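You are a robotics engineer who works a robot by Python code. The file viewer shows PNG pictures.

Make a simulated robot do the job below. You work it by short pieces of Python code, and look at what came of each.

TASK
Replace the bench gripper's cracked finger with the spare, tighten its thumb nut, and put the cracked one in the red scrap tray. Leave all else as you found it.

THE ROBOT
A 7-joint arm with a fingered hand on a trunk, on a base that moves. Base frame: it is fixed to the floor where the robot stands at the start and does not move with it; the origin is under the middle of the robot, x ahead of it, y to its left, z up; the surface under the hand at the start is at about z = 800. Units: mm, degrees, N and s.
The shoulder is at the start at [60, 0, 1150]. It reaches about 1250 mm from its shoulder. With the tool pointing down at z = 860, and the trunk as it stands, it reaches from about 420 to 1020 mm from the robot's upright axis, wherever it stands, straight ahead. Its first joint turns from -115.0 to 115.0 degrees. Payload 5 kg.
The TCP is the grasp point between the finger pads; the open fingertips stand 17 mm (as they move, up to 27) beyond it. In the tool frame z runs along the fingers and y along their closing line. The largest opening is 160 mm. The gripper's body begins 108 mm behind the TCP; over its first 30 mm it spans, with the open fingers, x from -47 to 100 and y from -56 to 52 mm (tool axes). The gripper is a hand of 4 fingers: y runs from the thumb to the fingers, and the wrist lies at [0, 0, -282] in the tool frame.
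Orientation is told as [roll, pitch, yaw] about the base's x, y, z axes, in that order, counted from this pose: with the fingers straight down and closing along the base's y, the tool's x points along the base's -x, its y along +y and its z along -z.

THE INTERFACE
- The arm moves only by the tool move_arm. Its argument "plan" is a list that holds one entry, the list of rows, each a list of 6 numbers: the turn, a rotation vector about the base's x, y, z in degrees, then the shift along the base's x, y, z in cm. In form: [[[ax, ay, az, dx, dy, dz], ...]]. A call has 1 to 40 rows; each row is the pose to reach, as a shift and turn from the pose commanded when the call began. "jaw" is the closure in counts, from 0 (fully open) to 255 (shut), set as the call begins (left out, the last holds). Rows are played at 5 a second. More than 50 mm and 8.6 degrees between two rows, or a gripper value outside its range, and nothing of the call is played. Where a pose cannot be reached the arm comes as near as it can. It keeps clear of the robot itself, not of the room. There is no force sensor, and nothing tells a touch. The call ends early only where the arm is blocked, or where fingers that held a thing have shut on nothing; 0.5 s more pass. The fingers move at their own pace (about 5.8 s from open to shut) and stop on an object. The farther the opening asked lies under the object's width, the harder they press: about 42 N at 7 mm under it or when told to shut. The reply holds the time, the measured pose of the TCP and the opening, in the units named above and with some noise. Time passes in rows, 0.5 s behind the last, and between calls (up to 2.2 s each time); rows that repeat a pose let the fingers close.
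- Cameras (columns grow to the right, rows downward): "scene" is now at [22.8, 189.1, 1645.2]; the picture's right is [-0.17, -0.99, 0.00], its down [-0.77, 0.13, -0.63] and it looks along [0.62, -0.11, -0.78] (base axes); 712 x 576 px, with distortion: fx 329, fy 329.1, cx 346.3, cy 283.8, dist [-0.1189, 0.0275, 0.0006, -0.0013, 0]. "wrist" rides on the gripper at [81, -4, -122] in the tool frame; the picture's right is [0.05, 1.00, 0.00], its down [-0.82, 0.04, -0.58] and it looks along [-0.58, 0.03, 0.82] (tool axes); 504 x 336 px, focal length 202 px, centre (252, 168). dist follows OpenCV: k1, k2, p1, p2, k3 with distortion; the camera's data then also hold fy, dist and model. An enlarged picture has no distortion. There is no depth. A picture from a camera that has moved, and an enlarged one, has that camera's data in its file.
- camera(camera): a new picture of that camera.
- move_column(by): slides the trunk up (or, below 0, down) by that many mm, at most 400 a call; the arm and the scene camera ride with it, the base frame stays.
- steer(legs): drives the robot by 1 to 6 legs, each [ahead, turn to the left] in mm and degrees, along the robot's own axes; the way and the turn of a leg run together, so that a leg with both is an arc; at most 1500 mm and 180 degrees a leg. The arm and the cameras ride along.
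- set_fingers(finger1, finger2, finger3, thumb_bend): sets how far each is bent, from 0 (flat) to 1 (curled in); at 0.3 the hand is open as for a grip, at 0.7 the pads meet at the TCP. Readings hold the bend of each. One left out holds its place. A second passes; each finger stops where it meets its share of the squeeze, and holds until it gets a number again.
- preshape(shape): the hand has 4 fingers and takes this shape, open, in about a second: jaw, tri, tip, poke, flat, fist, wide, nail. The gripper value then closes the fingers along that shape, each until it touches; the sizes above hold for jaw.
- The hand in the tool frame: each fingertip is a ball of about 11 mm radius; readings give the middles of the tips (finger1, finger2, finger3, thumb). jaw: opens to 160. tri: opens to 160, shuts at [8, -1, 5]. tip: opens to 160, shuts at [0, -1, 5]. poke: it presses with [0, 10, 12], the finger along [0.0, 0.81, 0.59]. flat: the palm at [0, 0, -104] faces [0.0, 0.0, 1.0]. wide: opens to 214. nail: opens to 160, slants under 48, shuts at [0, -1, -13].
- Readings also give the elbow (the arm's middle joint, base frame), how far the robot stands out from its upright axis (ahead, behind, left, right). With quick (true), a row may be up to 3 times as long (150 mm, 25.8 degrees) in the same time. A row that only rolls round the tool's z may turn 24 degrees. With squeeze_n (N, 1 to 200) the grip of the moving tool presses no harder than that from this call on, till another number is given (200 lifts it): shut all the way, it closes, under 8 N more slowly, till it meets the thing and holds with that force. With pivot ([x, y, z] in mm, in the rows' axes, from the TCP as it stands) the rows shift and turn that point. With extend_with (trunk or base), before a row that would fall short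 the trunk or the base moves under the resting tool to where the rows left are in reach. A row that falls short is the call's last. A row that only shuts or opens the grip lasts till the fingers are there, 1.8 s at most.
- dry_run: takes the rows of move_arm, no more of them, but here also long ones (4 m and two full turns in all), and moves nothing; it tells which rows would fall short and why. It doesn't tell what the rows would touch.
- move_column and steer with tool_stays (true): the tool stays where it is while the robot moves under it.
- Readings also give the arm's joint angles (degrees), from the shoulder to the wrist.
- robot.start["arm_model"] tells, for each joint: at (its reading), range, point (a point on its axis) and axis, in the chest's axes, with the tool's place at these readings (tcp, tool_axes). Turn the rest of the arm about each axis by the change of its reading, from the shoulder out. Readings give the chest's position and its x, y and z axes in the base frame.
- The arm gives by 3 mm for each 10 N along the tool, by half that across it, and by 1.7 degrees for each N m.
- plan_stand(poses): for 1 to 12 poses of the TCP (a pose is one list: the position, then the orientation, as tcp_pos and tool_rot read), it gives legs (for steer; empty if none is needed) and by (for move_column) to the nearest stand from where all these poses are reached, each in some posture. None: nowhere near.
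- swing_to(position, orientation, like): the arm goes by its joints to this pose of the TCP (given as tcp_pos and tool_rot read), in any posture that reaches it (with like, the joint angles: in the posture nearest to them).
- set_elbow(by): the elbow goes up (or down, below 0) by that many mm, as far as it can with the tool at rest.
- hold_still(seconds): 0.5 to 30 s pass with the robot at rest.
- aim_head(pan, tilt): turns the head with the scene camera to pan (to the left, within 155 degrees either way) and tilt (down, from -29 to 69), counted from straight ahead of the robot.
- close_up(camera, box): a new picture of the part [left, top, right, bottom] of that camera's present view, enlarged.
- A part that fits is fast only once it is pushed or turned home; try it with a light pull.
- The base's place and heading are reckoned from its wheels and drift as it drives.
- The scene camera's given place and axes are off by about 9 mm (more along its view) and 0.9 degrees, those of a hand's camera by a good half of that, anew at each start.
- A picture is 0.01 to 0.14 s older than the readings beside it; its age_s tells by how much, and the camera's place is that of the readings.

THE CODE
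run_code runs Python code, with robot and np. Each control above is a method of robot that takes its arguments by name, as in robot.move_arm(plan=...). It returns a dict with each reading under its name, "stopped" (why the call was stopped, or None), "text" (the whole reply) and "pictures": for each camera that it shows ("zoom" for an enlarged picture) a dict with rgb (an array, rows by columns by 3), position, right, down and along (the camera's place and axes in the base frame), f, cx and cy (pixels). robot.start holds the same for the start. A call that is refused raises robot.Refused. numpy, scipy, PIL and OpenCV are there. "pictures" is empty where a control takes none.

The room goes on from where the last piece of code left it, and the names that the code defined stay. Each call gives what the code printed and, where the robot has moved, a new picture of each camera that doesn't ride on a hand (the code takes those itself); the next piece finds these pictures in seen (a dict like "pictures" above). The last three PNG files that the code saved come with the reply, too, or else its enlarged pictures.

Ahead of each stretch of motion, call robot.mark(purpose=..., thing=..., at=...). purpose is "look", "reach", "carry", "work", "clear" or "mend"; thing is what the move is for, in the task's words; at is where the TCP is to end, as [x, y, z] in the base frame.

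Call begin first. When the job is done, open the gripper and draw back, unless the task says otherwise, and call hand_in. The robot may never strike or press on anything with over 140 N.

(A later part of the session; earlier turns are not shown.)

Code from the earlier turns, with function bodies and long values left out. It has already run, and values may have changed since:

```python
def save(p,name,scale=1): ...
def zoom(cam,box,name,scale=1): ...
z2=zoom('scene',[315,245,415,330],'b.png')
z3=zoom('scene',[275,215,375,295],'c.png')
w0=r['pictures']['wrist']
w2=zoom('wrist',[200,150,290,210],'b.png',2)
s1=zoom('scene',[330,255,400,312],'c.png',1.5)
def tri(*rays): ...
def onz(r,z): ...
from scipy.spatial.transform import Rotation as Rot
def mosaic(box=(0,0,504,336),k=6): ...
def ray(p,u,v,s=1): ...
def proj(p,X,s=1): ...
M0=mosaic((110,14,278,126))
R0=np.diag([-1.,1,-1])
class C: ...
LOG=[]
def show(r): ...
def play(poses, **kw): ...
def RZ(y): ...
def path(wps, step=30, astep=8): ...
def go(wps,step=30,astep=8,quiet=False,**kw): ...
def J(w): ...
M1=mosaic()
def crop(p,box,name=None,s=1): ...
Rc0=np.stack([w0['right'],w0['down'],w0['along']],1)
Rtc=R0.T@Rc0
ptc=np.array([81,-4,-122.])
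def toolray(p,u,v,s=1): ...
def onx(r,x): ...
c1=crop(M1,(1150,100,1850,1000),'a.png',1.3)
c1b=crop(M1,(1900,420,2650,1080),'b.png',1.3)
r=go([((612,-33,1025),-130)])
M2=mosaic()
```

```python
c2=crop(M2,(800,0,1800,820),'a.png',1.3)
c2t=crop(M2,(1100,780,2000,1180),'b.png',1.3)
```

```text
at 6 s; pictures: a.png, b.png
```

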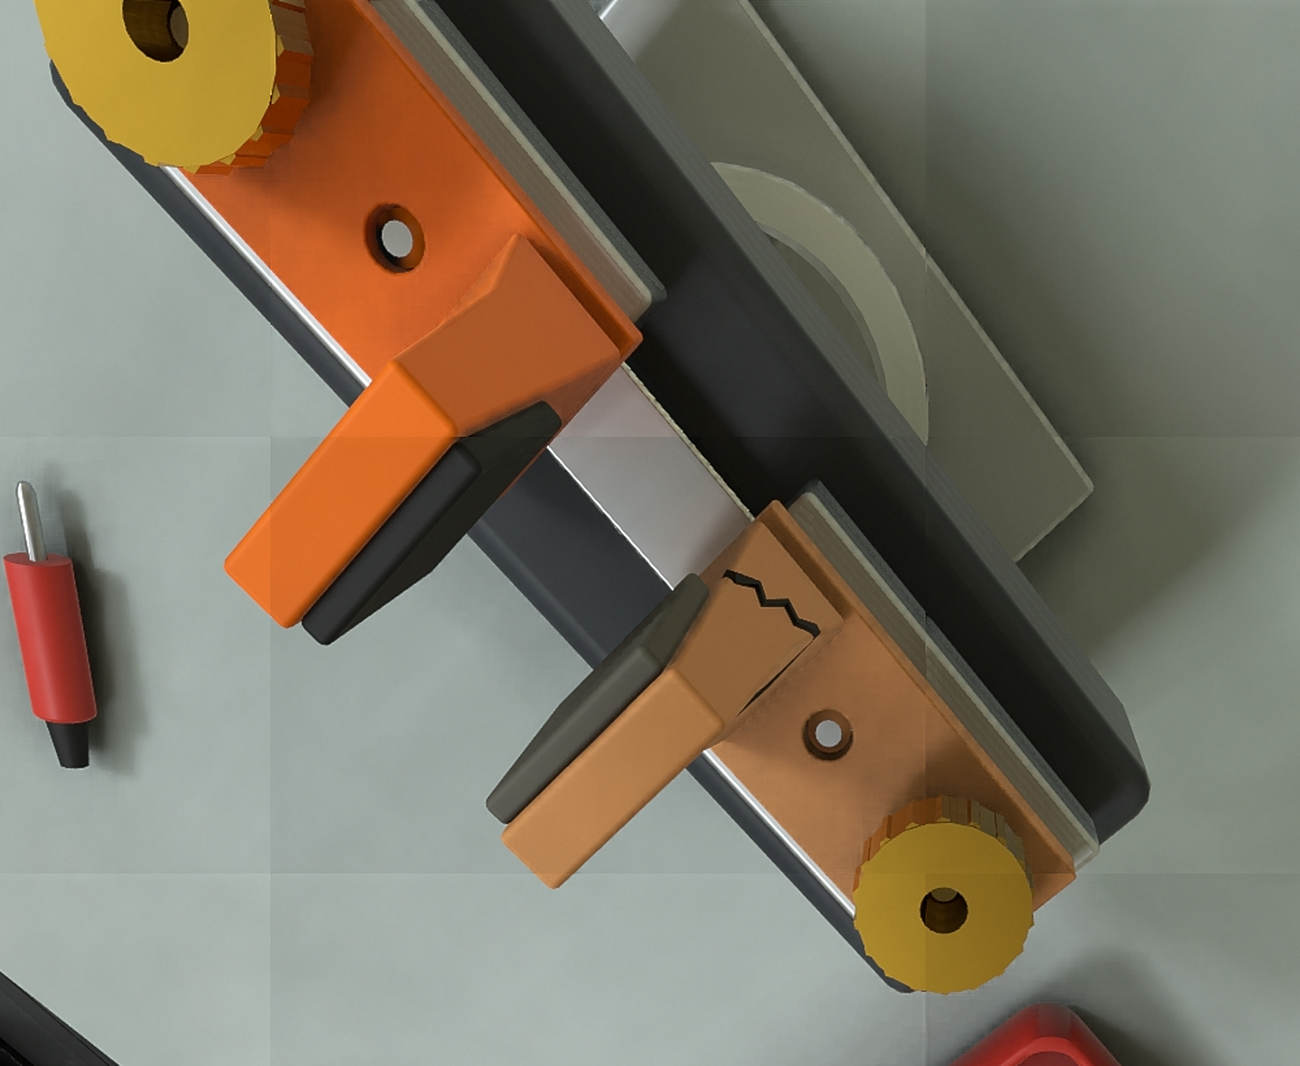

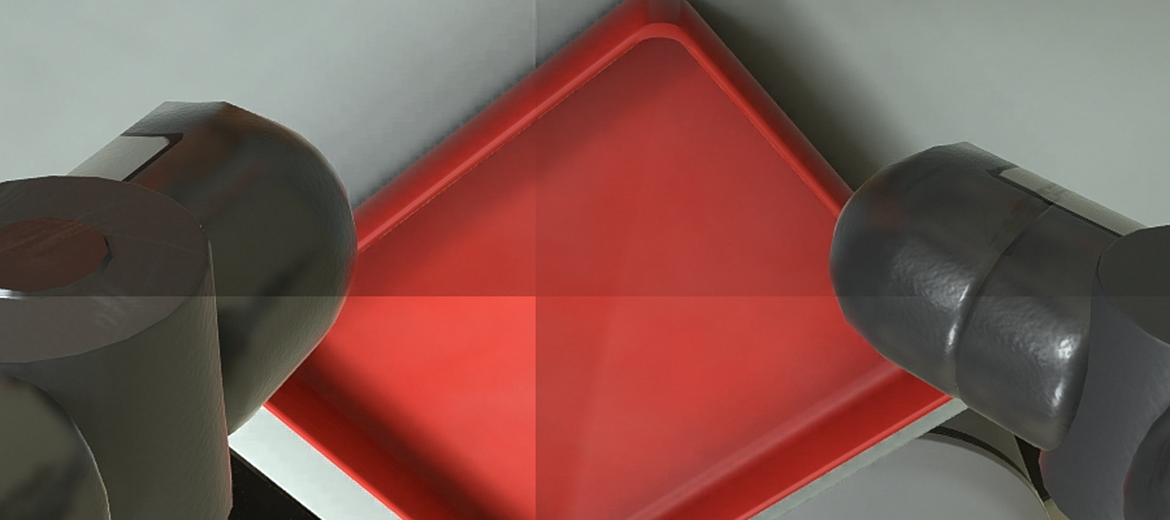

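```python
from scipy.optimize import least_squares
OBS=[]
def add(p,s,cam,**f):
    for k,(u,v) in f.items(): OBS.append((k,p,s,cam,u,v))
add(M0,1,'w',nutR=(187.5,403),nutL=(786,393.5),pinL=(677,378.5),tRno=(258,408),tRni=(298,407),tRfo=(297,554),tRfi=(337,553),tLni=(449,404),tLno=(491,405),tLfo=(516,550),tLfi=(476,550),fLno=(852.5,304),fRno=(140,318),plL=(772,121),plR=(376,127),sLno=(861,281),sLfo=(863,451))
add(c1,1.3,'w',nutR=(230.5,1026.5),nutL=(605,324),pinL=(512.5,469),tRno=(221,967),tRni=(238,926),tRfo=(387,1044),tRfi=(407,1001),tLni=(328,761),tLno=(350,713),tLfo=(528,805),tLfi=(502,853),fLno=(565,155),plL=(353,164),plR=(145,648),sLno=(547,125),sLfo=(749,264),studL=(600.5,316))
add(c2,1.3,'w',nutR=(943.5,910),nutL=(155.5,21),pinL=(396.5,238.5),pinR=(828.5,733),tRno=(555,890),tRni=(500,836),tRfo=(724,725),tRfi=(673,667),tLni=(288,630),tLno=(223,567),tLfo=(396,359),tLfi=(457,430),studR=(944,888))
add(s1,1.5,'s',nutR=(842,330),nutL=(181,451),pinL=(314,489),pinR=(707,416),tRno=(653,191),tRni=(614,195),tRfo=(616,93),tLni=(481,220),tLno=(444,225),tLfo=(411,127),fLno=(127,582),fRno=(926,433),sLno=(119,625))
add(z2,1,'s',plL=(242,524),plR=(479,476))
add(w2,2,'w',h1=(563,367),h2=(454,342),sne=(639,333),sfe=(604,425),stfo=(324,623),stfi=(288,617),stno=(347,537),stni=(313,530),sbn=(358,248))
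add(c1b,1.3,'w',h1=(534.5,423),h2=(436,488),sne=(569,347),sfe=(613,425),stfo=(551,737),stfi=(524,756),stno=(503,672),stni=(476,689),sbn=(303,504))
add(z3,1,'s',h1=(351,258),h2=(401,261),sne=(321,276),sfe=(327,238),stfo=(438,126),sbn=(451,293))
def fix(p,e):
    Rc=np.stack([p['right'],p['down'],p['along']],1)
    q=dict(p); q['position']=p['position']+Rc@e[:3]; R2=Rc@Rot.from_rotvec(e[3:6],degrees=True).as_matrix()
    q['right'],q['down'],q['along']=R2.T
    if len(e)>6: q['f']=p['f']*(1+e[6]/100)
    return q
def bundle(verbose=True,fs=0.3):
    global EW,ES,PT
    names=[k for k in dict.fromkeys(o[0] for o in OBS) if sum(o[0]==k for o in OBS)>1]
    X0=[tri(*[ray(o[1],o[4],o[5],o[2]) for o in OBS if o[0]==k])[0] for k in names]
    ob=[o for o in OBS if o[0] in names]
    def res(x):
        out=[]
        for k,p,s,cam,u,v in ob:
            q=fix(p,x[:7] if cam=='w' else x[7:14]); i=14+3*names.index(k)
            out+=list((proj(q,x[i:i+3],s)-(u,v))/1.5)
        out+=list(x[:3]/4)+list(x[3:6]/.5)+[x[6]/fs]+list(x[7:10]/8)+list(x[10:13]/.8)+[x[13]/fs]
        return np.array(out)
    so=least_squares(res,np.r_[np.zeros(14),np.ravel(X0)],loss='soft_l1')
    cov=np.linalg.inv(so.jac.T@so.jac); sd=np.sqrt(np.diag(cov))
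    EW,ES=so.x[:7],so.x[7:14]; PT={k:so.x[14+3*i:17+3*i] for i,k in enumerate(names)}
    print('EW',EW,sd[:7],'\nES',ES,sd[7:14],'rms',np.sqrt(np.mean(so.fun**2))*1.5)
    if verbose:
        for i,k in enumerate(names): print(k,PT[k],sd[14+3*i:17+3*i])
    for i,o in enumerate(ob):
        if np.abs(so.fun[2*i:2*i+2]).max()>2: print('big',o[0],o[3],o[4:],so.fun[2*i:2*i+2]*1.5)
bundle()
```

```text
EW [-3.7   1.07 -0.15  0.16 -1.45  1.41  0.1 ] [0.28 2.27 3.19 0.08 0.1  0.1  0.24] 
ES [-10.05  -3.75  12.8    0.84   1.02   1.13   0.14] [2.05 3.65 4.99 0.19 0.13 0.16 0.34] rms 1.046967073520344
nutR [606.17 -30.35 939.2 ] [0.25 0.28 3.99]
nutL [602.05  94.96 938.3 ] [0.17 0.18 3.96]
pinL [602.84  70.03 920.62] [0.16 0.15 3.97]
tRno [ 593.04   12.82 1000.8 ] [0.15 0.15 3.94]
tRni [ 592.81   19.59 1001.16] [0.18 0.18 3.94]
tRfo [ 616.49   13.9  1001.55] [0.16 0.19 3.95]
tRfi [ 616.18   20.37 1000.78] [0.2  0.18 3.96]
tLni [ 592.     43.78 1000.7 ] [0.12 0.12 3.93]
tLno [ 591.8    50.45 1000.91] [0.12 0.13 3.93]
tLfo [ 615.35   51.16 1000.8 ] [0.15 0.17 3.94]
tLfi [ 615.47   44.64 1001.33] [0.15 0.16 3.94]
fLno [587.58 108.29 921.24] [0.27 0.22 4.03]
fRno [593.17 -44.81 921.13] [0.45 0.49 4.06]
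plL [558.57  84.72 811.41] [0.29 0.28 4.35]
plR [562.17 -23.63 811.9 ] [0.38 0.67 4.4 ]
sLno [584.02 110.08 913.43] [0.25 0.21 4.04]
sLfo [617.47 111.03 921.35] [1.05 0.27 6.54]
pinR [605.27  -5.63 921.01] [0.23 0.23 4.  ]
h1 [871.59 108.39 812.29] [6.22 0.77 8.63]
h2 [866.08  83.8  810.85] [6.33 0.91 8.88]
sne [861.79 125.34 812.45] [5.16 0.82 7.65]
sfe [890.06 118.08 810.56] [6.86 0.84 8.95]
stfo [874.07  61.87 890.14] [16.72  2.63 16.65]
stfi [887.18  52.59 876.26] [25.77  4.52 25.31]
stno [850.58  67.57 890.42] [21.97  3.21 23.3 ]
stni [877.66  56.56 860.21] [24.5   4.14 26.03]
sbn [844.32  62.52 805.52] [4.91 1.03 7.8 ]
big tRni w (238, 926) [ 4.87 -1.51]
at 6 s; pictures: none, as the robot has not moved
```

```python
def toolcam(p):
    q=dict(p); q['position']=ptc.copy(); q['right'],q['down'],q['along']=Rtc.T; return fix(q,EW)
q=toolcam(c2t); print(q['position'],q['right'],q['down'],q['along'])
for n,(u,v) in {'f c':(946,260),'f in':(831,262),'t c':(221,240),'t in':(357,245)}.items(): print(n,onx(ray(q,u,v,1.3),0))
def tcp_from(p):
    Rc=np.stack([p['right'],p['down'],p['along']],1); Rt=Rc@Rtc.T
    return p['position']-Rt@ptc, Rot.from_matrix(Rt@R0.T).as_euler('xyz',degrees=True)
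for p in (M0,M1,M2): print(tcp_from(p))
qs=fix(s1,ES)
# nut heights from the scene view: near rim top/bottom
def zat(r,xy):
    o,d=r; t=((np.array(xy)-o[:2])@d[:2])/(d[:2]@d[:2]); return o+d*t
q2=fix(c2,EW)
a=onz(ray(q2,855,912,1.3),PT['nutR'][2]); b=onz(ray(q2,1034,912,1.3),PT['nutR'][2]); print('nut dia',np.linalg.norm(a-b))
a=onz(ray(q2,919.5,910,1.3),PT['nutR'][2]); b=onz(ray(q2,967.5,910,1.3),PT['nutR'][2]); print('nut hole',np.linalg.norm(a-b))
a=onz(ray(q2,802,735,1.3),921); b=onz(ray(q2,854,735,1.3),921); print('foot hole',np.linalg.norm(a-b))
print('stud top',zat(ray(fix(c1,EW),600.5,316,1.3),PT['nutL'][:2]),zat(ray(q2,944,888,1.3),PT['nutR'][:2]))
e=onz(ray(qs,848,380,1.5),PT['nutR'][2]); print(e,zat(ray(qs,840,418,1.5),e[:2]))
print('foot bottom',zat(ray(qs,924,458,1.5),PT['fRno'][:2]))
print('upright base',onz(ray(qs,676,470,1.5),921.1),onz(ray(qs,594,492,1.5),921.1))
print('plate bottom',zat(ray(fix(z2,ES),243,533),PT['plL'][:2]))
```

```text
[  80.02   -7.65 -122.74] [0.02 1.   0.01] [-0.82  0.02 -0.58] [-0.58  0.01  0.82]
f c [ 0.   30.76 -2.36]
f in [ 0.   20.09 -3.05]
t c [  0.   -35.9   -1.31]
t in [  0.   -23.34  -1.72]
(array([ 626.39,  116.8 , 1085.51]), array([ 0.,  0., -0.]))
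(array([ 619.59,   45.32, 1059.82]), array([ -0.11,   0.14, -60.1 ]))
(array([ 609.87,  -34.23, 1024.36]), array([  -0.29,    0.16, -130.15]))
nut dia 24.516155712881304
nut hole 6.569297896429604
foot hole 7.2713131659603505
stud top [602.05  94.96 928.5 ] [606.13 -30.31 930.66]
[594.06 -28.22 939.2 ] [594.23 -27.8  928.21]
foot bottom [593.01 -45.19 913.84]
upright base [593.63   3.22 921.1 ] [591.49  19.42 921.1 ]
plate bottom [558.46  84.22 803.94]
at 6 s; pictures: none, as the robot has not moved
```

```python
r=go([((607.3,-29.6,1000),-132),((607.3,-29.6,962),-132)],step=20)
M3=mosaic((84,0,336,224)); save(M3,'a.png',0.8)
print(tcp_from(M3))
s3=zoom('scene',[340,235,420,305],'b.png',1.3)
```

```text
{'t': 6.9, 'stopped': None, 'tcp_pos': [607.2, -30.2, 958.8], 'tool_rot': [-0.3, 0.0, -132.1], 'grip_width': 44.3, 'bend': [0.03, 0.59, 0.03, 0.59], 'fingertips': [[30.8, 122.0, -12.9], [0.8, 32.4, 5.7], [-29.8, 121.5, -12.9], [0.7, -35.2, 4.1]], 'joint angles': [-8.7, 24.5, -14.1, 119.9, 10.0, 36.9, 29.8]}
(array([606.81, -28.99, 959.  ]), array([  -0.33,    0.12, -132.  ]))
at 7 s; pictures: scene, a.png, b.png
```

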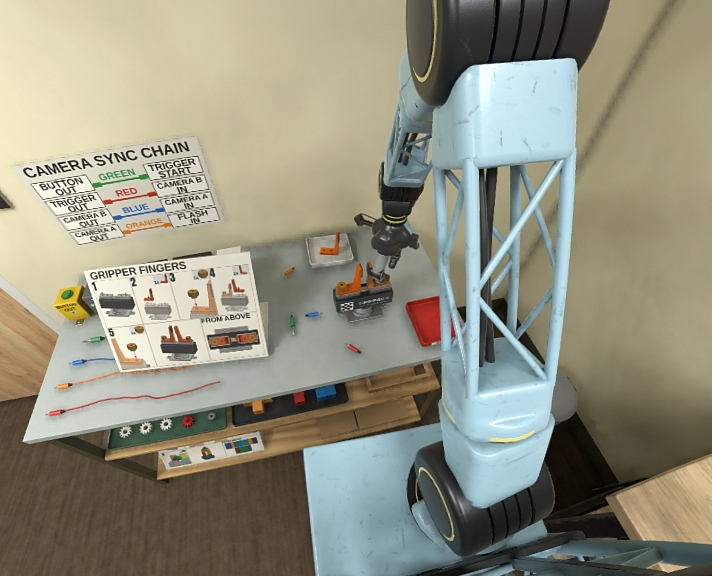

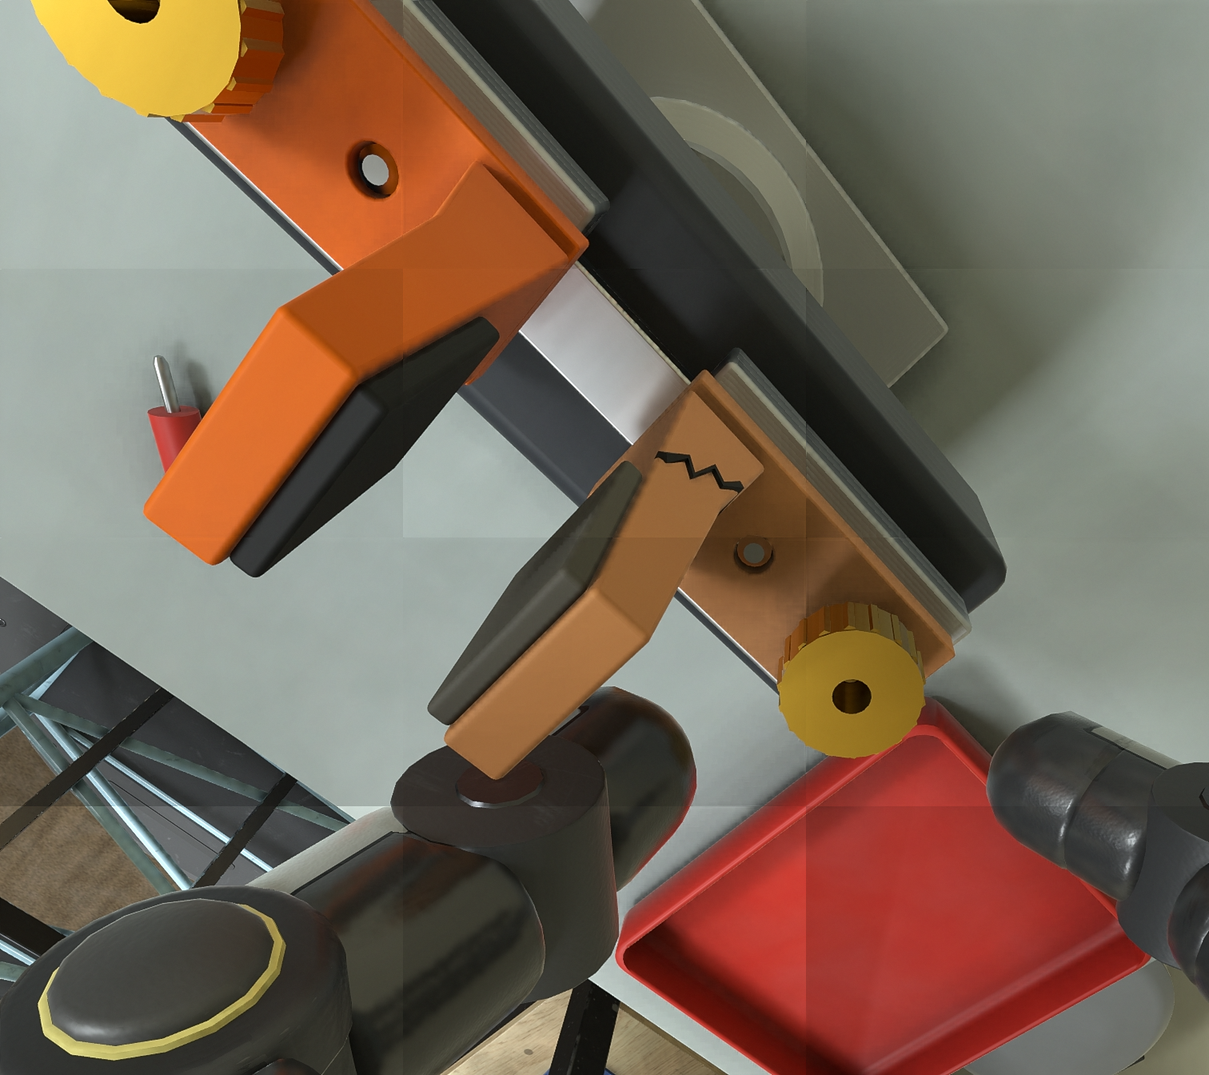

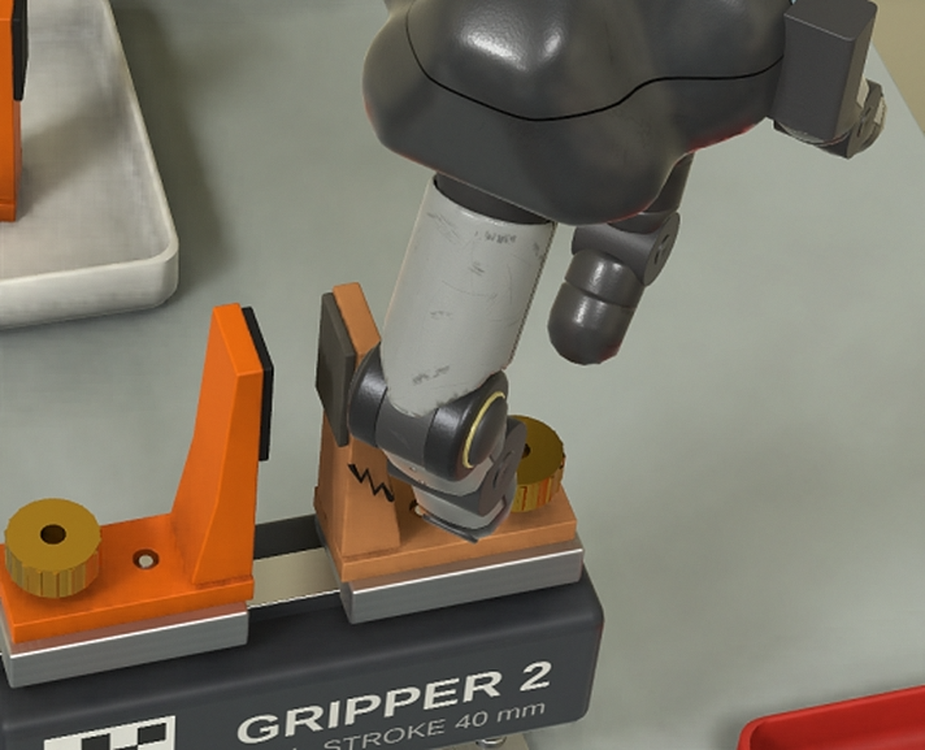

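```python
OBS[:]=[o for o in OBS if not(o[0]=='tRni' and o[4]==238)]
add(M3,0.8,'w',nutR=(851.5,696),pinL=(374.5,170),pinR=(753.5,552.5),tRno=(497,782),tRni=(442,738),tRfo=(650,641),tRfi=(594,585),tLni=(215,568),tLno=(142,513),tLfo=(281,306),tLfi=(358,376),plR=(947,329))
bundle()
def intool(p,X):
    t,e=tcp_from(p); Rt=Rot.from_euler('xyz',e,degrees=True).as_matrix()@R0
    return Rt.T@(X-t)
print('nut in tool',intool(M3,PT['nutR']), onz(ray(toolcam(M3),851.5,696,.8),intool(M3,PT['nutR'])[2]))
X,e=tri(ray(fix(M3,EW),1058,775,.8),ray(fix(s3,ES),588,327,1.3)); print('finger ball',X,e,intool(M3,X))
print(s3['position'],LOG[-1][2]['chest position'],LOG[-1][2]['trunk travel left (down, up)'])
```

```text
EW [-1.8   1.91  1.96  0.89 -1.84  1.32  1.26] [0.32 2.66 3.74 0.11 0.11 0.14 0.37] 
ES [-14.78 -14.45  11.54  -0.     1.32   1.29   0.1 ] [2.4  4.48 5.36 0.23 0.15 0.19 0.32] rms 23.488318620160758
nutR [606.32 -31.27 933.64] [0.34 0.35 4.67]
nutL [602.09  95.04 934.51] [0.21 0.2  4.63]
pinL [602.83  70.07 916.48] [0.18 0.18 4.64]
tRno [593.67  12.48 996.46] [0.2  0.16 4.61]
tRni [593.43  19.29 996.66] [0.24 0.18 4.62]
tRfo [617.33  13.35 996.75] [0.21 0.23 4.62]
tRfi [616.98  20.13 996.21] [0.22 0.22 4.63]
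tLni [592.72  43.67 996.87] [0.19 0.18 4.61]
tLno [592.37  50.22 997.35] [0.17 0.2  4.6 ]
tLfo [616.06  51.23 997.15] [0.23 0.26 4.61]
tLfi [616.36  44.6  997.24] [0.25 0.22 4.62]
fLno [587.69 108.34 916.56] [0.35 0.23 4.72]
fRno [592.95 -45.89 915.82] [0.51 0.55 4.74]
plL [557.49  84.76 805.31] [0.3  0.33 5.02]
plR [561.25 -26.72 798.18] [0.49 1.62 6.68]
sLno [584.06 110.18 908.68] [0.27 0.23 4.71]
sLfo [618.35 110.99 912.93] [1.02 0.28 6.92]
pinR [605.18  -6.31 915.58] [0.27 0.27 4.67]
h1 [870.05 107.35 804.54] [6.97 0.97 9.79]
h2 [864.88  82.72 802.68] [ 7.24  1.13 10.23]
sne [860.09 124.2  804.96] [5.69 1.01 8.65]
sfe [888.07 116.95 803.02] [ 7.63  1.03 10.12]
stfo [867.48  61.82 888.14] [19.15  3.16 19.46]
stfi [882.86  52.22 871.54] [38.02  6.91 38.18]
stno [850.17  66.67 882.64] [30.53  4.67 33.15]
stni [877.98  55.33 850.72] [33.91  5.95 36.85]
sbn [843.99  61.27 796.37] [5.59 1.25 8.96]
big tLno w (491, 405) [-4.49  0.78]
big plR w (376, 127) [3.05 0.79]
big tRno w (221, 967) [-0.2  -3.72]
big nutR w (943.5, 910) [ 3.5  -3.04]
big tRno w (555, 890) [  0.2  -14.18]
big tRni w (500, 836) [  0.21 -13.  ]
big tRfo w (724, 725) [  3.88 -16.46]
big tRfi w (673, 667) [  0.56 -18.9 ]
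big tLni w (288, 630) [ -0.87 -16.61]
big tLno w (223, 567) [ -1.55 -13.13]
big tLfo w (396, 359) [ -3.45 -19.59]
big tLfi w (457, 430) [  0.33 -19.92]
big plR s (479, 476) [1.68 7.49]
big sne w (639, 333) [3.12 2.18]
big sne w (569, 347) [-4.67  0.19]
big nutR w (851.5, 696) [-0.82 10.74]
big pinL w (374.5, 170) [ 1.38 15.9 ]
big pinR w (753.5, 552.5) [-0.97 12.4 ]
big tRno w (497, 782) [0.13 3.19]
big tRni w (442, 738) [-0.44  6.19]
big tRfi w (594, 585) [-0.18  6.27]
big tLni w (215, 568) [1.4  4.44]
big tLno w (142, 513) [1.28 9.25]
big tLfo w (281, 306) [2.82 8.43]
big tLfi w (358, 376) [0.03 5.14]
big plR w (947, 329) [-230.66  236.23]
nut in tool [-2.08  1.3  25.35] [-0.01  1.35 25.35]
finger ball [629.06 -55.04 950.92] [0.84, 0.84] [-4.49 34.    7.88]
[  23.   189.  1645.2] [0.0, 0.1, 1151.2] [-505.0, 485.0]
at 7 s; pictures: none, as the robot has not moved
```

```python
OBS[:]=[o for o in OBS if not(o[0]=='plR' and o[4]==947)]
add(M3,0.8,'w',plRf=(947,329)); add(c2,1.3,'w',plRf=(1093,489))
def key(p): return tuple(np.round(p['position'],1))
CMD={key(M0):(np.array([627.3,118,1086]),0),key(M1):(np.array([620,45,1060.]),-60),key(M2):(np.array([612,-33,1025.]),-130),key(M3):(np.array([607.3,-29.6,962]),-132)}
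def camat(p,t,R):
    Rt=R.as_matrix()@R0; q=dict(p); q['position']=t+Rt@ptc; q['right'],q['down'],q['along']=(Rt@Rtc).T; return q
def bundle(verbose=True,fs=0.3):
    global EW,ES,PT,POSE,OFF
    names=[k for k in dict.fromkeys(o[0] for o in OBS) if sum(o[0]==k for o in OBS)>1]
    X0=[PT[k] if k in PT else tri(*[ray(fix(o[1],EW if o[3]=='w' else ES),o[4],o[5],o[2]) for o in OBS if o[0]==k])[0] for k in names]
    ob=[o for o in OBS if o[0] in names]
    views={key(o[1]):o[1] for o in ob if o[3]=='w'}; vk=list(views); nv=len(vk); b=17+6*nv
    meas=[tcp_from(views[k]) for k in vk]
    groups={}
    for o in ob: groups.setdefault((id(o[1]),o[2]),[]).append(o)
    ob=[o for g in groups.values() for o in g]
    def pose(x,j): 
        d=x[17+6*j:23+6*j]; return CMD[vk[j]][0]+x[14:17]+d[:3],Rot.from_rotvec(d[3:],degrees=True)*RZ(CMD[vk[j]][1])
    def res(x):
        out=[]; X=x[b:].reshape(-1,3)
        for g in groups.values():
            _,p,s,cam,_,_=g[0]
            q=fix(camat(p,*pose(x,vk.index(key(p)))),x[:7]) if cam=='w' else fix(p,x[7:14])
            out+=list(((proj(q,X[[names.index(o[0]) for o in g]],s)-[o[4:] for o in g])/1.5).ravel())
        out+=list(x[:3]/4)+list(x[3:6]/.7)+[x[6]/fs]+list(x[7:10]/9)+list(x[10:13]/.9)+[x[13]/fs]
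        for j in range(nv):
            d=x[17+6*j:23+6*j]; t,R=pose(x,j)
            out+=list(d[:3]/.6)+list(d[3:]/.2)+list((t-meas[j][0])/1.0)+list((R*Rot.from_euler('xyz',meas[j][1],degrees=True).inv()).as_rotvec(degrees=True)/.12)
        q=dict(M3); q['position']=ptc; q['right'],q['down'],q['along']=Rtc.T
        out+=list((proj(fix(q,x[:7]),[0.3,32.4,5.7],.8)-(1058,775))/10)
        return np.array(out)
    so=least_squares(res,np.r_[EW,ES,np.zeros(3+6*nv),np.ravel(X0)],loss='soft_l1',x_scale='jac')
    cov=np.linalg.pinv(so.jac.T@so.jac); sd=np.sqrt(np.diag(cov)); x=so.x
    EW,ES,OFF=x[:7],x[7:14],x[14:17]; PT={k:x[b+3*i:b+3+3*i] for i,k in enumerate(names)}
    POSE={vk[j]:pose(x,j) for j in range(nv)}
    print('EW',EW,sd[:7],'\nES',ES,sd[7:14],'OFF',OFF,'rms',np.sqrt(np.mean(so.fun**2))*1.5,'tip',so.fun[-2:]*10)
    for j in range(nv): print('view',CMD[vk[j]],x[17+6*j:23+6*j],'vs meas',pose(x,j)[0]-meas[j][0])
    if verbose:
        for i,k in enumerate(names): print(k,PT[k],sd[b+3*i:b+3+3*i])
    for i,o in enumerate(ob):
        if np.abs(so.fun[2*i:2*i+2]).max()>2: print('big',o[0],o[3],o[4:],so.fun[2*i:2*i+2]*1.5)
bundle()
def best(p): return fix(camat(p,*POSE[key(p)]),EW)
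t,R=POSE[key(M3)]; print('nut rel tcp (base axes)',PT['nutR']-t, 'tool',(R.as_matrix()@R0).T@(PT['nutR']-t))
```

```text
EW [-4.35 -1.25  0.97  0.15 -0.53  0.19 -0.12] [0.76 1.37 2.12 0.13 0.26 0.36 0.28] 
ES [ 3.93 -0.59  7.74  0.83  0.07  0.01  0.08] [4.5  3.66 6.77 0.22 0.29 0.35 0.31] OFF [-0.93 -0.36 -0.84] rms 0.7996270830565775 tip [-9.08 -1.58]
view (array([ 627.3,  118. , 1086. ]), 0) [-0.09 -0.24  0.17 -0.01 -0.03  0.01] vs meas [-0.1   0.6  -0.18]
view (array([ 620.,   45., 1060.]), -60) [ 0.32  0.2   0.05  0.1   0.16 -0.13] vs meas [-0.2  -0.48 -0.6 ]
view (array([ 612.,  -33., 1025.]), -130) [-0.08  0.13  0.42  0.25  0.04 -0.03] vs meas [1.12 0.99 0.22]
view (array([607.3, -29.6, 962. ]), -132) [-0.12 -0.09 -1.54  0.19  0.17 -0.03] vs meas [-0.56 -1.07  0.62]
nutR [608.95 -30.02 934.62] [0.9  1.04 3.01]
nutL [601.29  96.42 934.34] [0.81 0.88 2.99]
pinL [602.79  71.31 916.35] [0.74 0.82 3.08]
tRno [594.35  13.4  997.4 ] [0.71 0.81 2.72]
tRni [594.05  20.32 997.43] [0.7  0.79 2.72]
tRfo [617.99  15.01 997.9 ] [0.77 0.87 2.74]
tRfi [617.45  21.66 996.96] [0.76 0.85 2.75]
tLni [592.47  44.56 997.31] [0.67 0.76 2.72]
tLno [592.12  51.28 997.49] [0.67 0.76 2.72]
tLfo [615.74  52.74 997.59] [0.74 0.82 2.73]
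tLfi [616.13  46.05 997.78] [0.74 0.82 2.73]
fLno [586.39 109.4  916.97] [0.87 0.92 3.15]
fRno [596.19 -44.83 916.56] [1.04 1.15 3.18]
plL [557.77  85.02 806.05] [0.86 0.94 3.99]
plR [564.28 -24.14 806.4 ] [0.97 1.18 4.04]
sLno [582.75 111.11 909.08] [0.87 0.93 3.19]
sLfo [616.44 112.92 916.83] [1.41 0.99 6.19]
pinR [607.44  -5.03 916.38] [0.8  0.93 3.11]
h1 [872.28 117.26 807.74] [6.75 2.44 8.49]
h2 [867.6   92.33 806.01] [6.9  2.42 8.85]
sne [861.91 134.05 807.97] [5.77 2.42 7.51]
sfe [890.45 127.5  806.21] [7.39 2.59 8.82]
stfo [874.68  70.54 887.36] [18.21  3.33 17.66]
stfi [884.86  62.08 876.58] [28.71  4.83 27.83]
stno [846.33  76.19 892.47] [24.91  3.61 26.03]
stni [876.79  65.6  859.09] [27.77  4.52 29.13]
sbn [846.47  70.28 800.3 ] [5.5  2.33 7.75]
plRf [653.12 -20.4  799.35] [ 1.09  2.77 14.92]
big tLno w (350, 713) [ 3.01 -0.04]
nut rel tcp (base axes) [  2.7    0.04 -25.  ] tool [ 1.83  2.09 24.99]
at 7 s; pictures: none, as the robot has not moved
```

```python
t,R=POSE[key(M3)]; Rt=R.as_matrix()@R0
def f(x):
    A=t+Rt@np.array([x[0],x[1],x[2]]); B=t+Rt@np.array([-x[0],x[1],x[2]])
    return np.r_[proj(best(M3),A,.8)-uvw, proj(fix(s3,ES),B,1.3)-uvs]
for uvw,uvs in [((163,975),(486,429)),((499,790),(503,470))]:
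    so=least_squares(f,[18,-60,-50]); print(so.x,so.fun)
q=toolcam(M3)
print(onx(ray(q,696,775,.8),0),onx(ray(q,987,780,.8),0))
```

```text
[ 15.61 -64.13 -57.87] [-0.32 -1.09 -1.45 -2.58]
[ 12.63 -43.76 -21.88] [-0.58 -2.54 -2.96 -4.32]
[  0.   -22.03   1.69] [ 0.   22.46  3.59]
at 7 s; pictures: none, as the robot has not moved
```

```python
NUT=np.array([610.0,-29.7,936.0])
r=go([(NUT,-132)],step=10,jaw=J(34))
def wz(name='a.png',box=(196,56,322,140),s=2):
    p=robot.close_up(camera='wrist',box=list(box))['pictures']['zoom']
    if name: save(p,name,s)
    return p
n0=wz(); print(tcp_from(n0))
s4=zoom('scene',[355,250,415,300],'b.png',1.3)
```

```text
{'t': 8.7, 'stopped': None, 'tcp_pos': [609.3, -29.9, 936.9], 'tool_rot': [-0.3, 0.0, -132.1], 'grip_width': 33.8, 'bend': [0.03, 0.62, 0.03, 0.61], 'fingertips': [[29.6, 121.8, -11.8], [0.2, 27.2, 5.7], [-29.3, 121.3, -11.7], [0.0, -29.8, 3.4]], 'joint angles': [-8.0, 26.9, -13.3, 120.0, 10.9, 34.4, 29.0]}
(array([608.71, -28.88, 935.81]), array([  -0.25,    0.12, -132.04]))
at 9 s; pictures: scene, a.png, b.png
```

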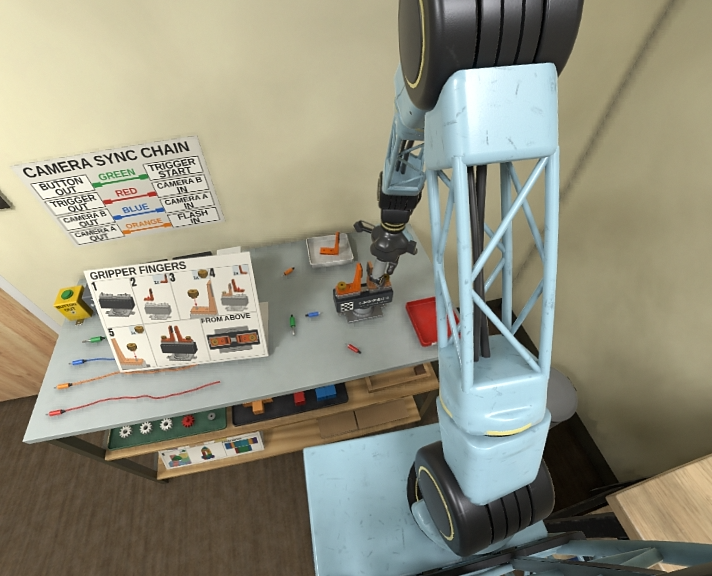

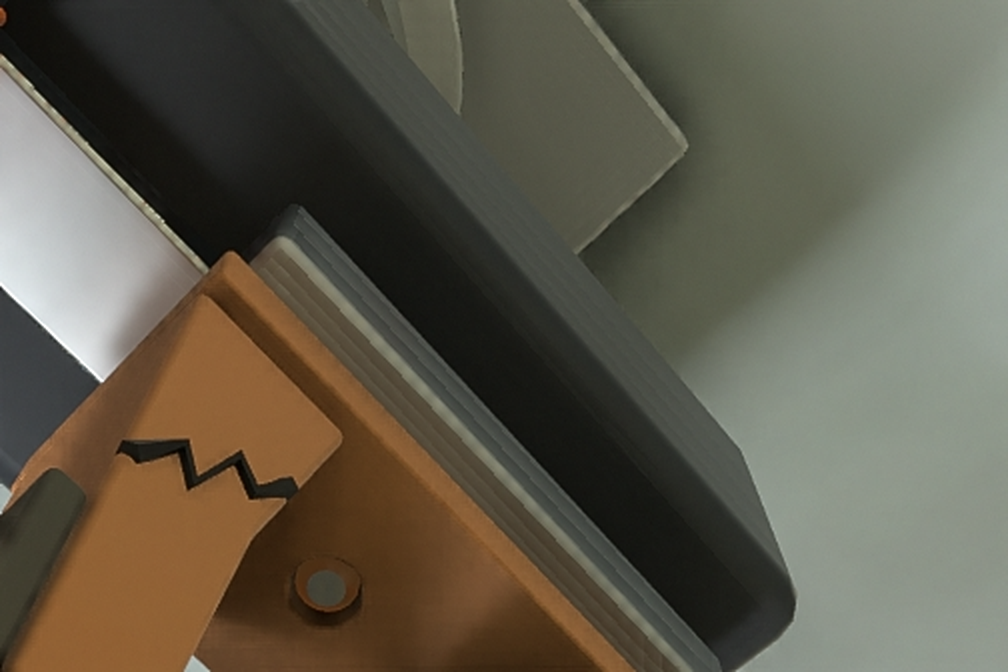

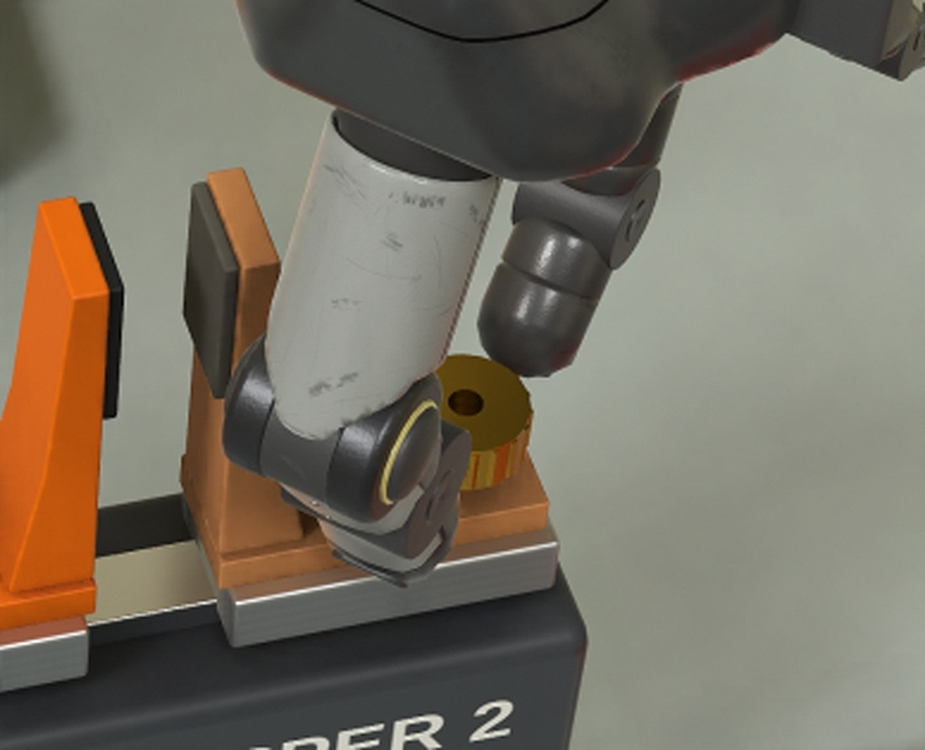

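```python
def wz(name='a.png',box=(196,112,322,196),s=2):
    p=robot.close_up(camera='wrist',box=list(box))['pictures']['zoom']
    if name: save(p,name,s)
    return p
n0=wz(); q=toolcam(n0)
print(proj(q,[[0,0,0],[0,0,1],[0,0,5],[0.2,27.2,5.7],[0,-29.8,3.4]],2))
```

```text
[[507.23 416.2 ]
 [506.96 410.01]
 [505.91 385.94]
 [796.96 391.98]
 [180.97 382.15]]
at 9 s; pictures: a.png
```

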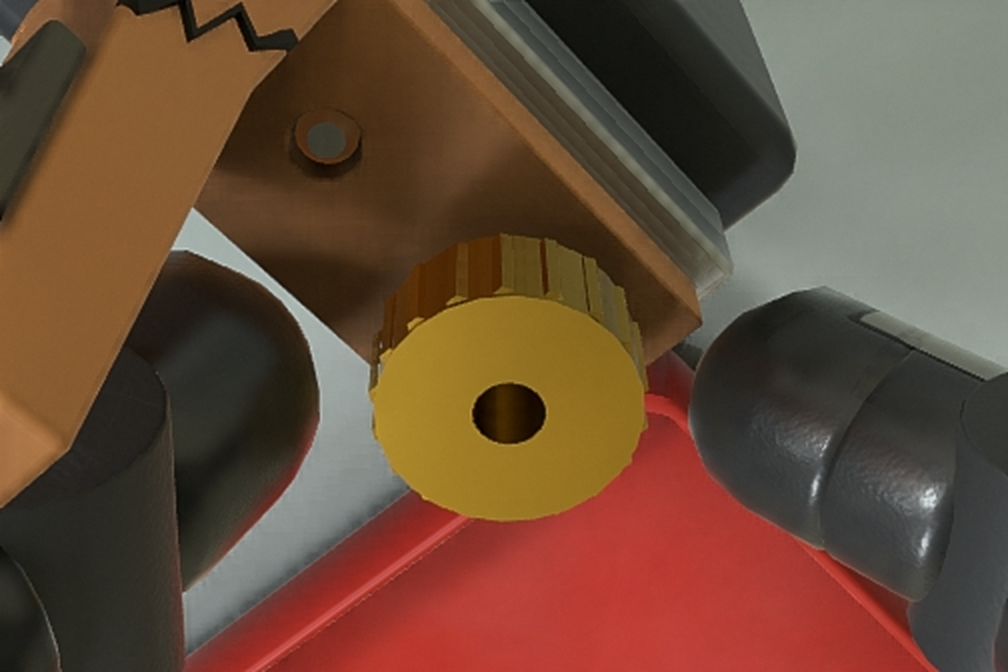

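```python
robot.mark(purpose='work',thing='thumb nut of the cracked finger',at=[610,-30,936])
r=go([(NUT,-132)],jaw=J(14))
n1=wz('a.png')
assert 20<r['grip_width']<27
r=go([(NUT+[0,0,.1],-116),(NUT+[0,0,.3],-50)],astep=8)
n2=wz('b.png')
s5=zoom('scene',[335,225,415,300],'c.png',1.3)
```

```text
{'t': 10.2, 'stopped': None, 'tcp_pos': [610.7, -30.8, 936.6], 'tool_rot': [-0.1, 0.0, -131.9], 'grip_width': 19.7, 'bend': [0.15, 0.66, 0.16, 0.65], 'fingertips': [[30.9, 107.7, -0.6], [-0.2, 19.4, 6.6], [-29.4, 106.5, -0.1], [-0.5, -21.5, 2.4]], 'joint angles': [-8.1, 27.0, -13.3, 120.1, 10.9, 34.1, 29.1]}
Traceback (most recent call last):
  File "code19", line 4, in <module>
    assert 20<r['grip_width']<27
           ^^^^^^^^^^^^^^^^^^^^^
AssertionError
at 10 s; pictures: scene, a.png
```

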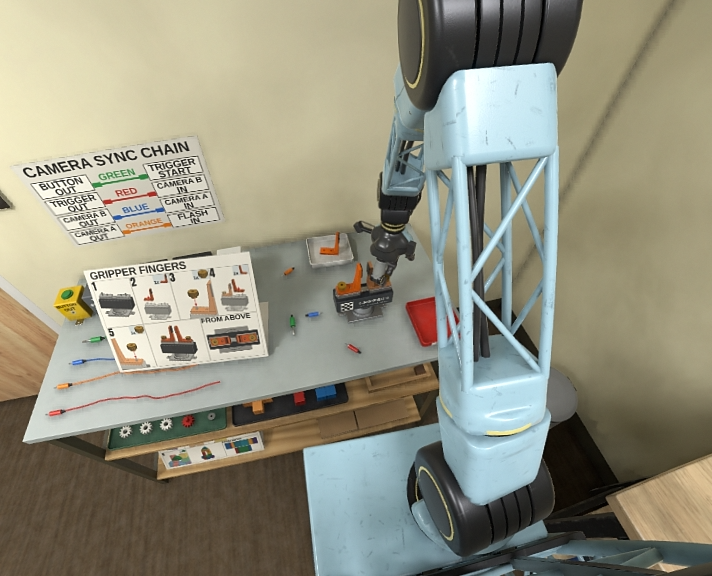

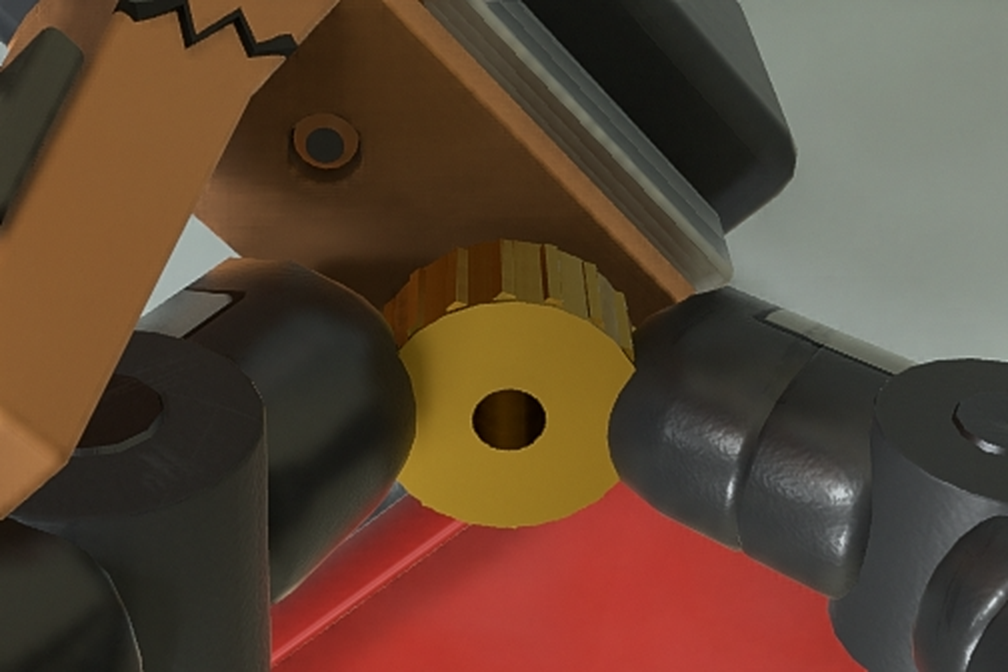

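```python
s5=zoom('scene',[365,260,405,295],'a.png',1.3)
r=robot.camera(camera='wrist'); save(r['pictures']['wrist'],'b.png',2)
t=NUT+OFF; Rt=RZ(-132).as_matrix()@R0
print(proj(fix(s5,ES),[t+Rt@[0,19.4,6.6],PT['nutR']],1.3))
```

```text
[[520.36 310.38]
 [468.9  362.01]]
at 10 s; pictures: a.png, b.png
```

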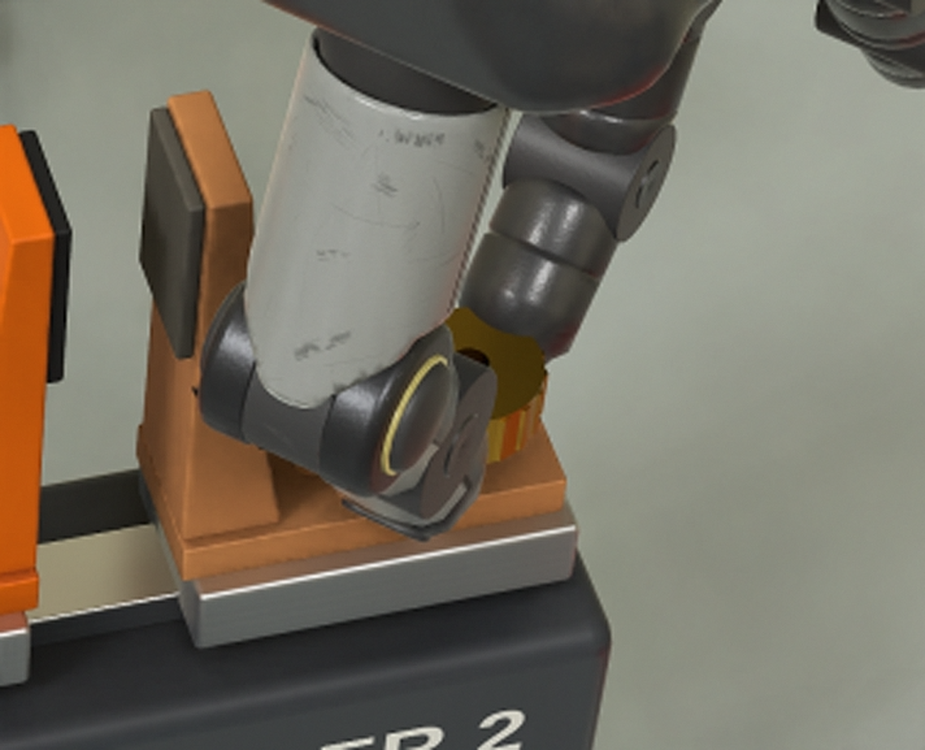

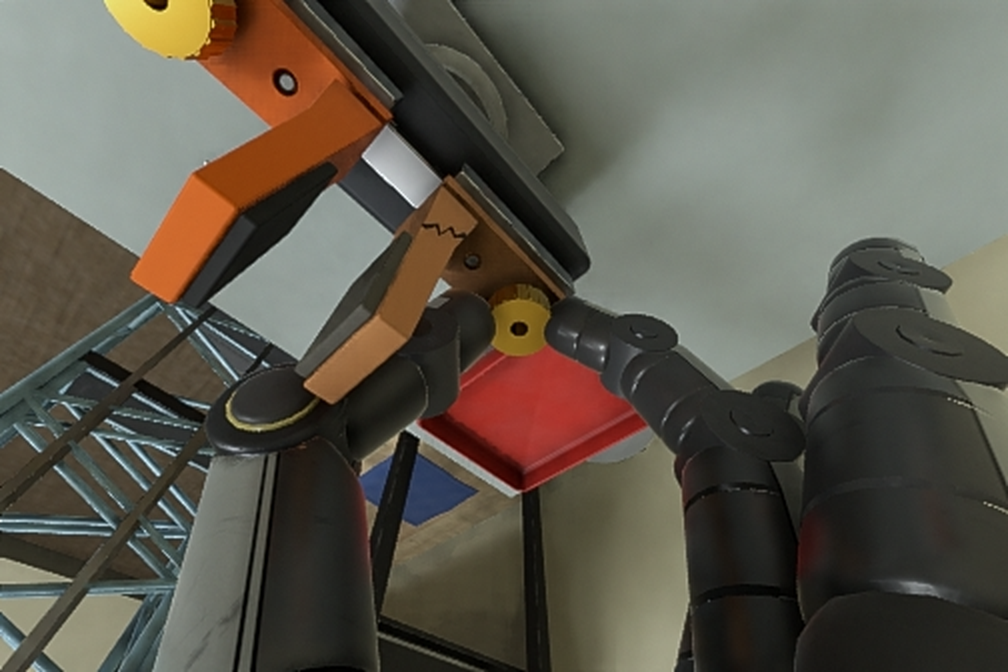

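```python
r=go([(NUT+[0,0,-.3],-116),(NUT+[0,0,-.3],-52)],astep=8)
n2=wz('a.png')
r=robot.camera(camera='wrist'); save(r['pictures']['wrist'],'b.png',2); wf=r['pictures']['wrist']
s5=zoom('scene',[335,225,415,300],'c.png',1.3)
```

```text
{'t': 12.6, 'stopped': None, 'tcp_pos': [611.0, -30.9, 936.8], 'tool_rot': [0.4, -0.1, -51.9], 'grip_width': 19.6, 'bend': [0.16, 0.66, 0.26, 0.65], 'fingertips': [[29.9, 107.0, 0.1], [-0.2, 19.4, 6.6], [-29.8, 95.3, 4.2], [-0.5, -21.5, 2.4]], 'joint angles': [9.1, 26.4, 7.0, 120.4, -5.4, 33.2, -36.4]}
at 13 s; pictures: scene, a.png, b.png, c.png
```

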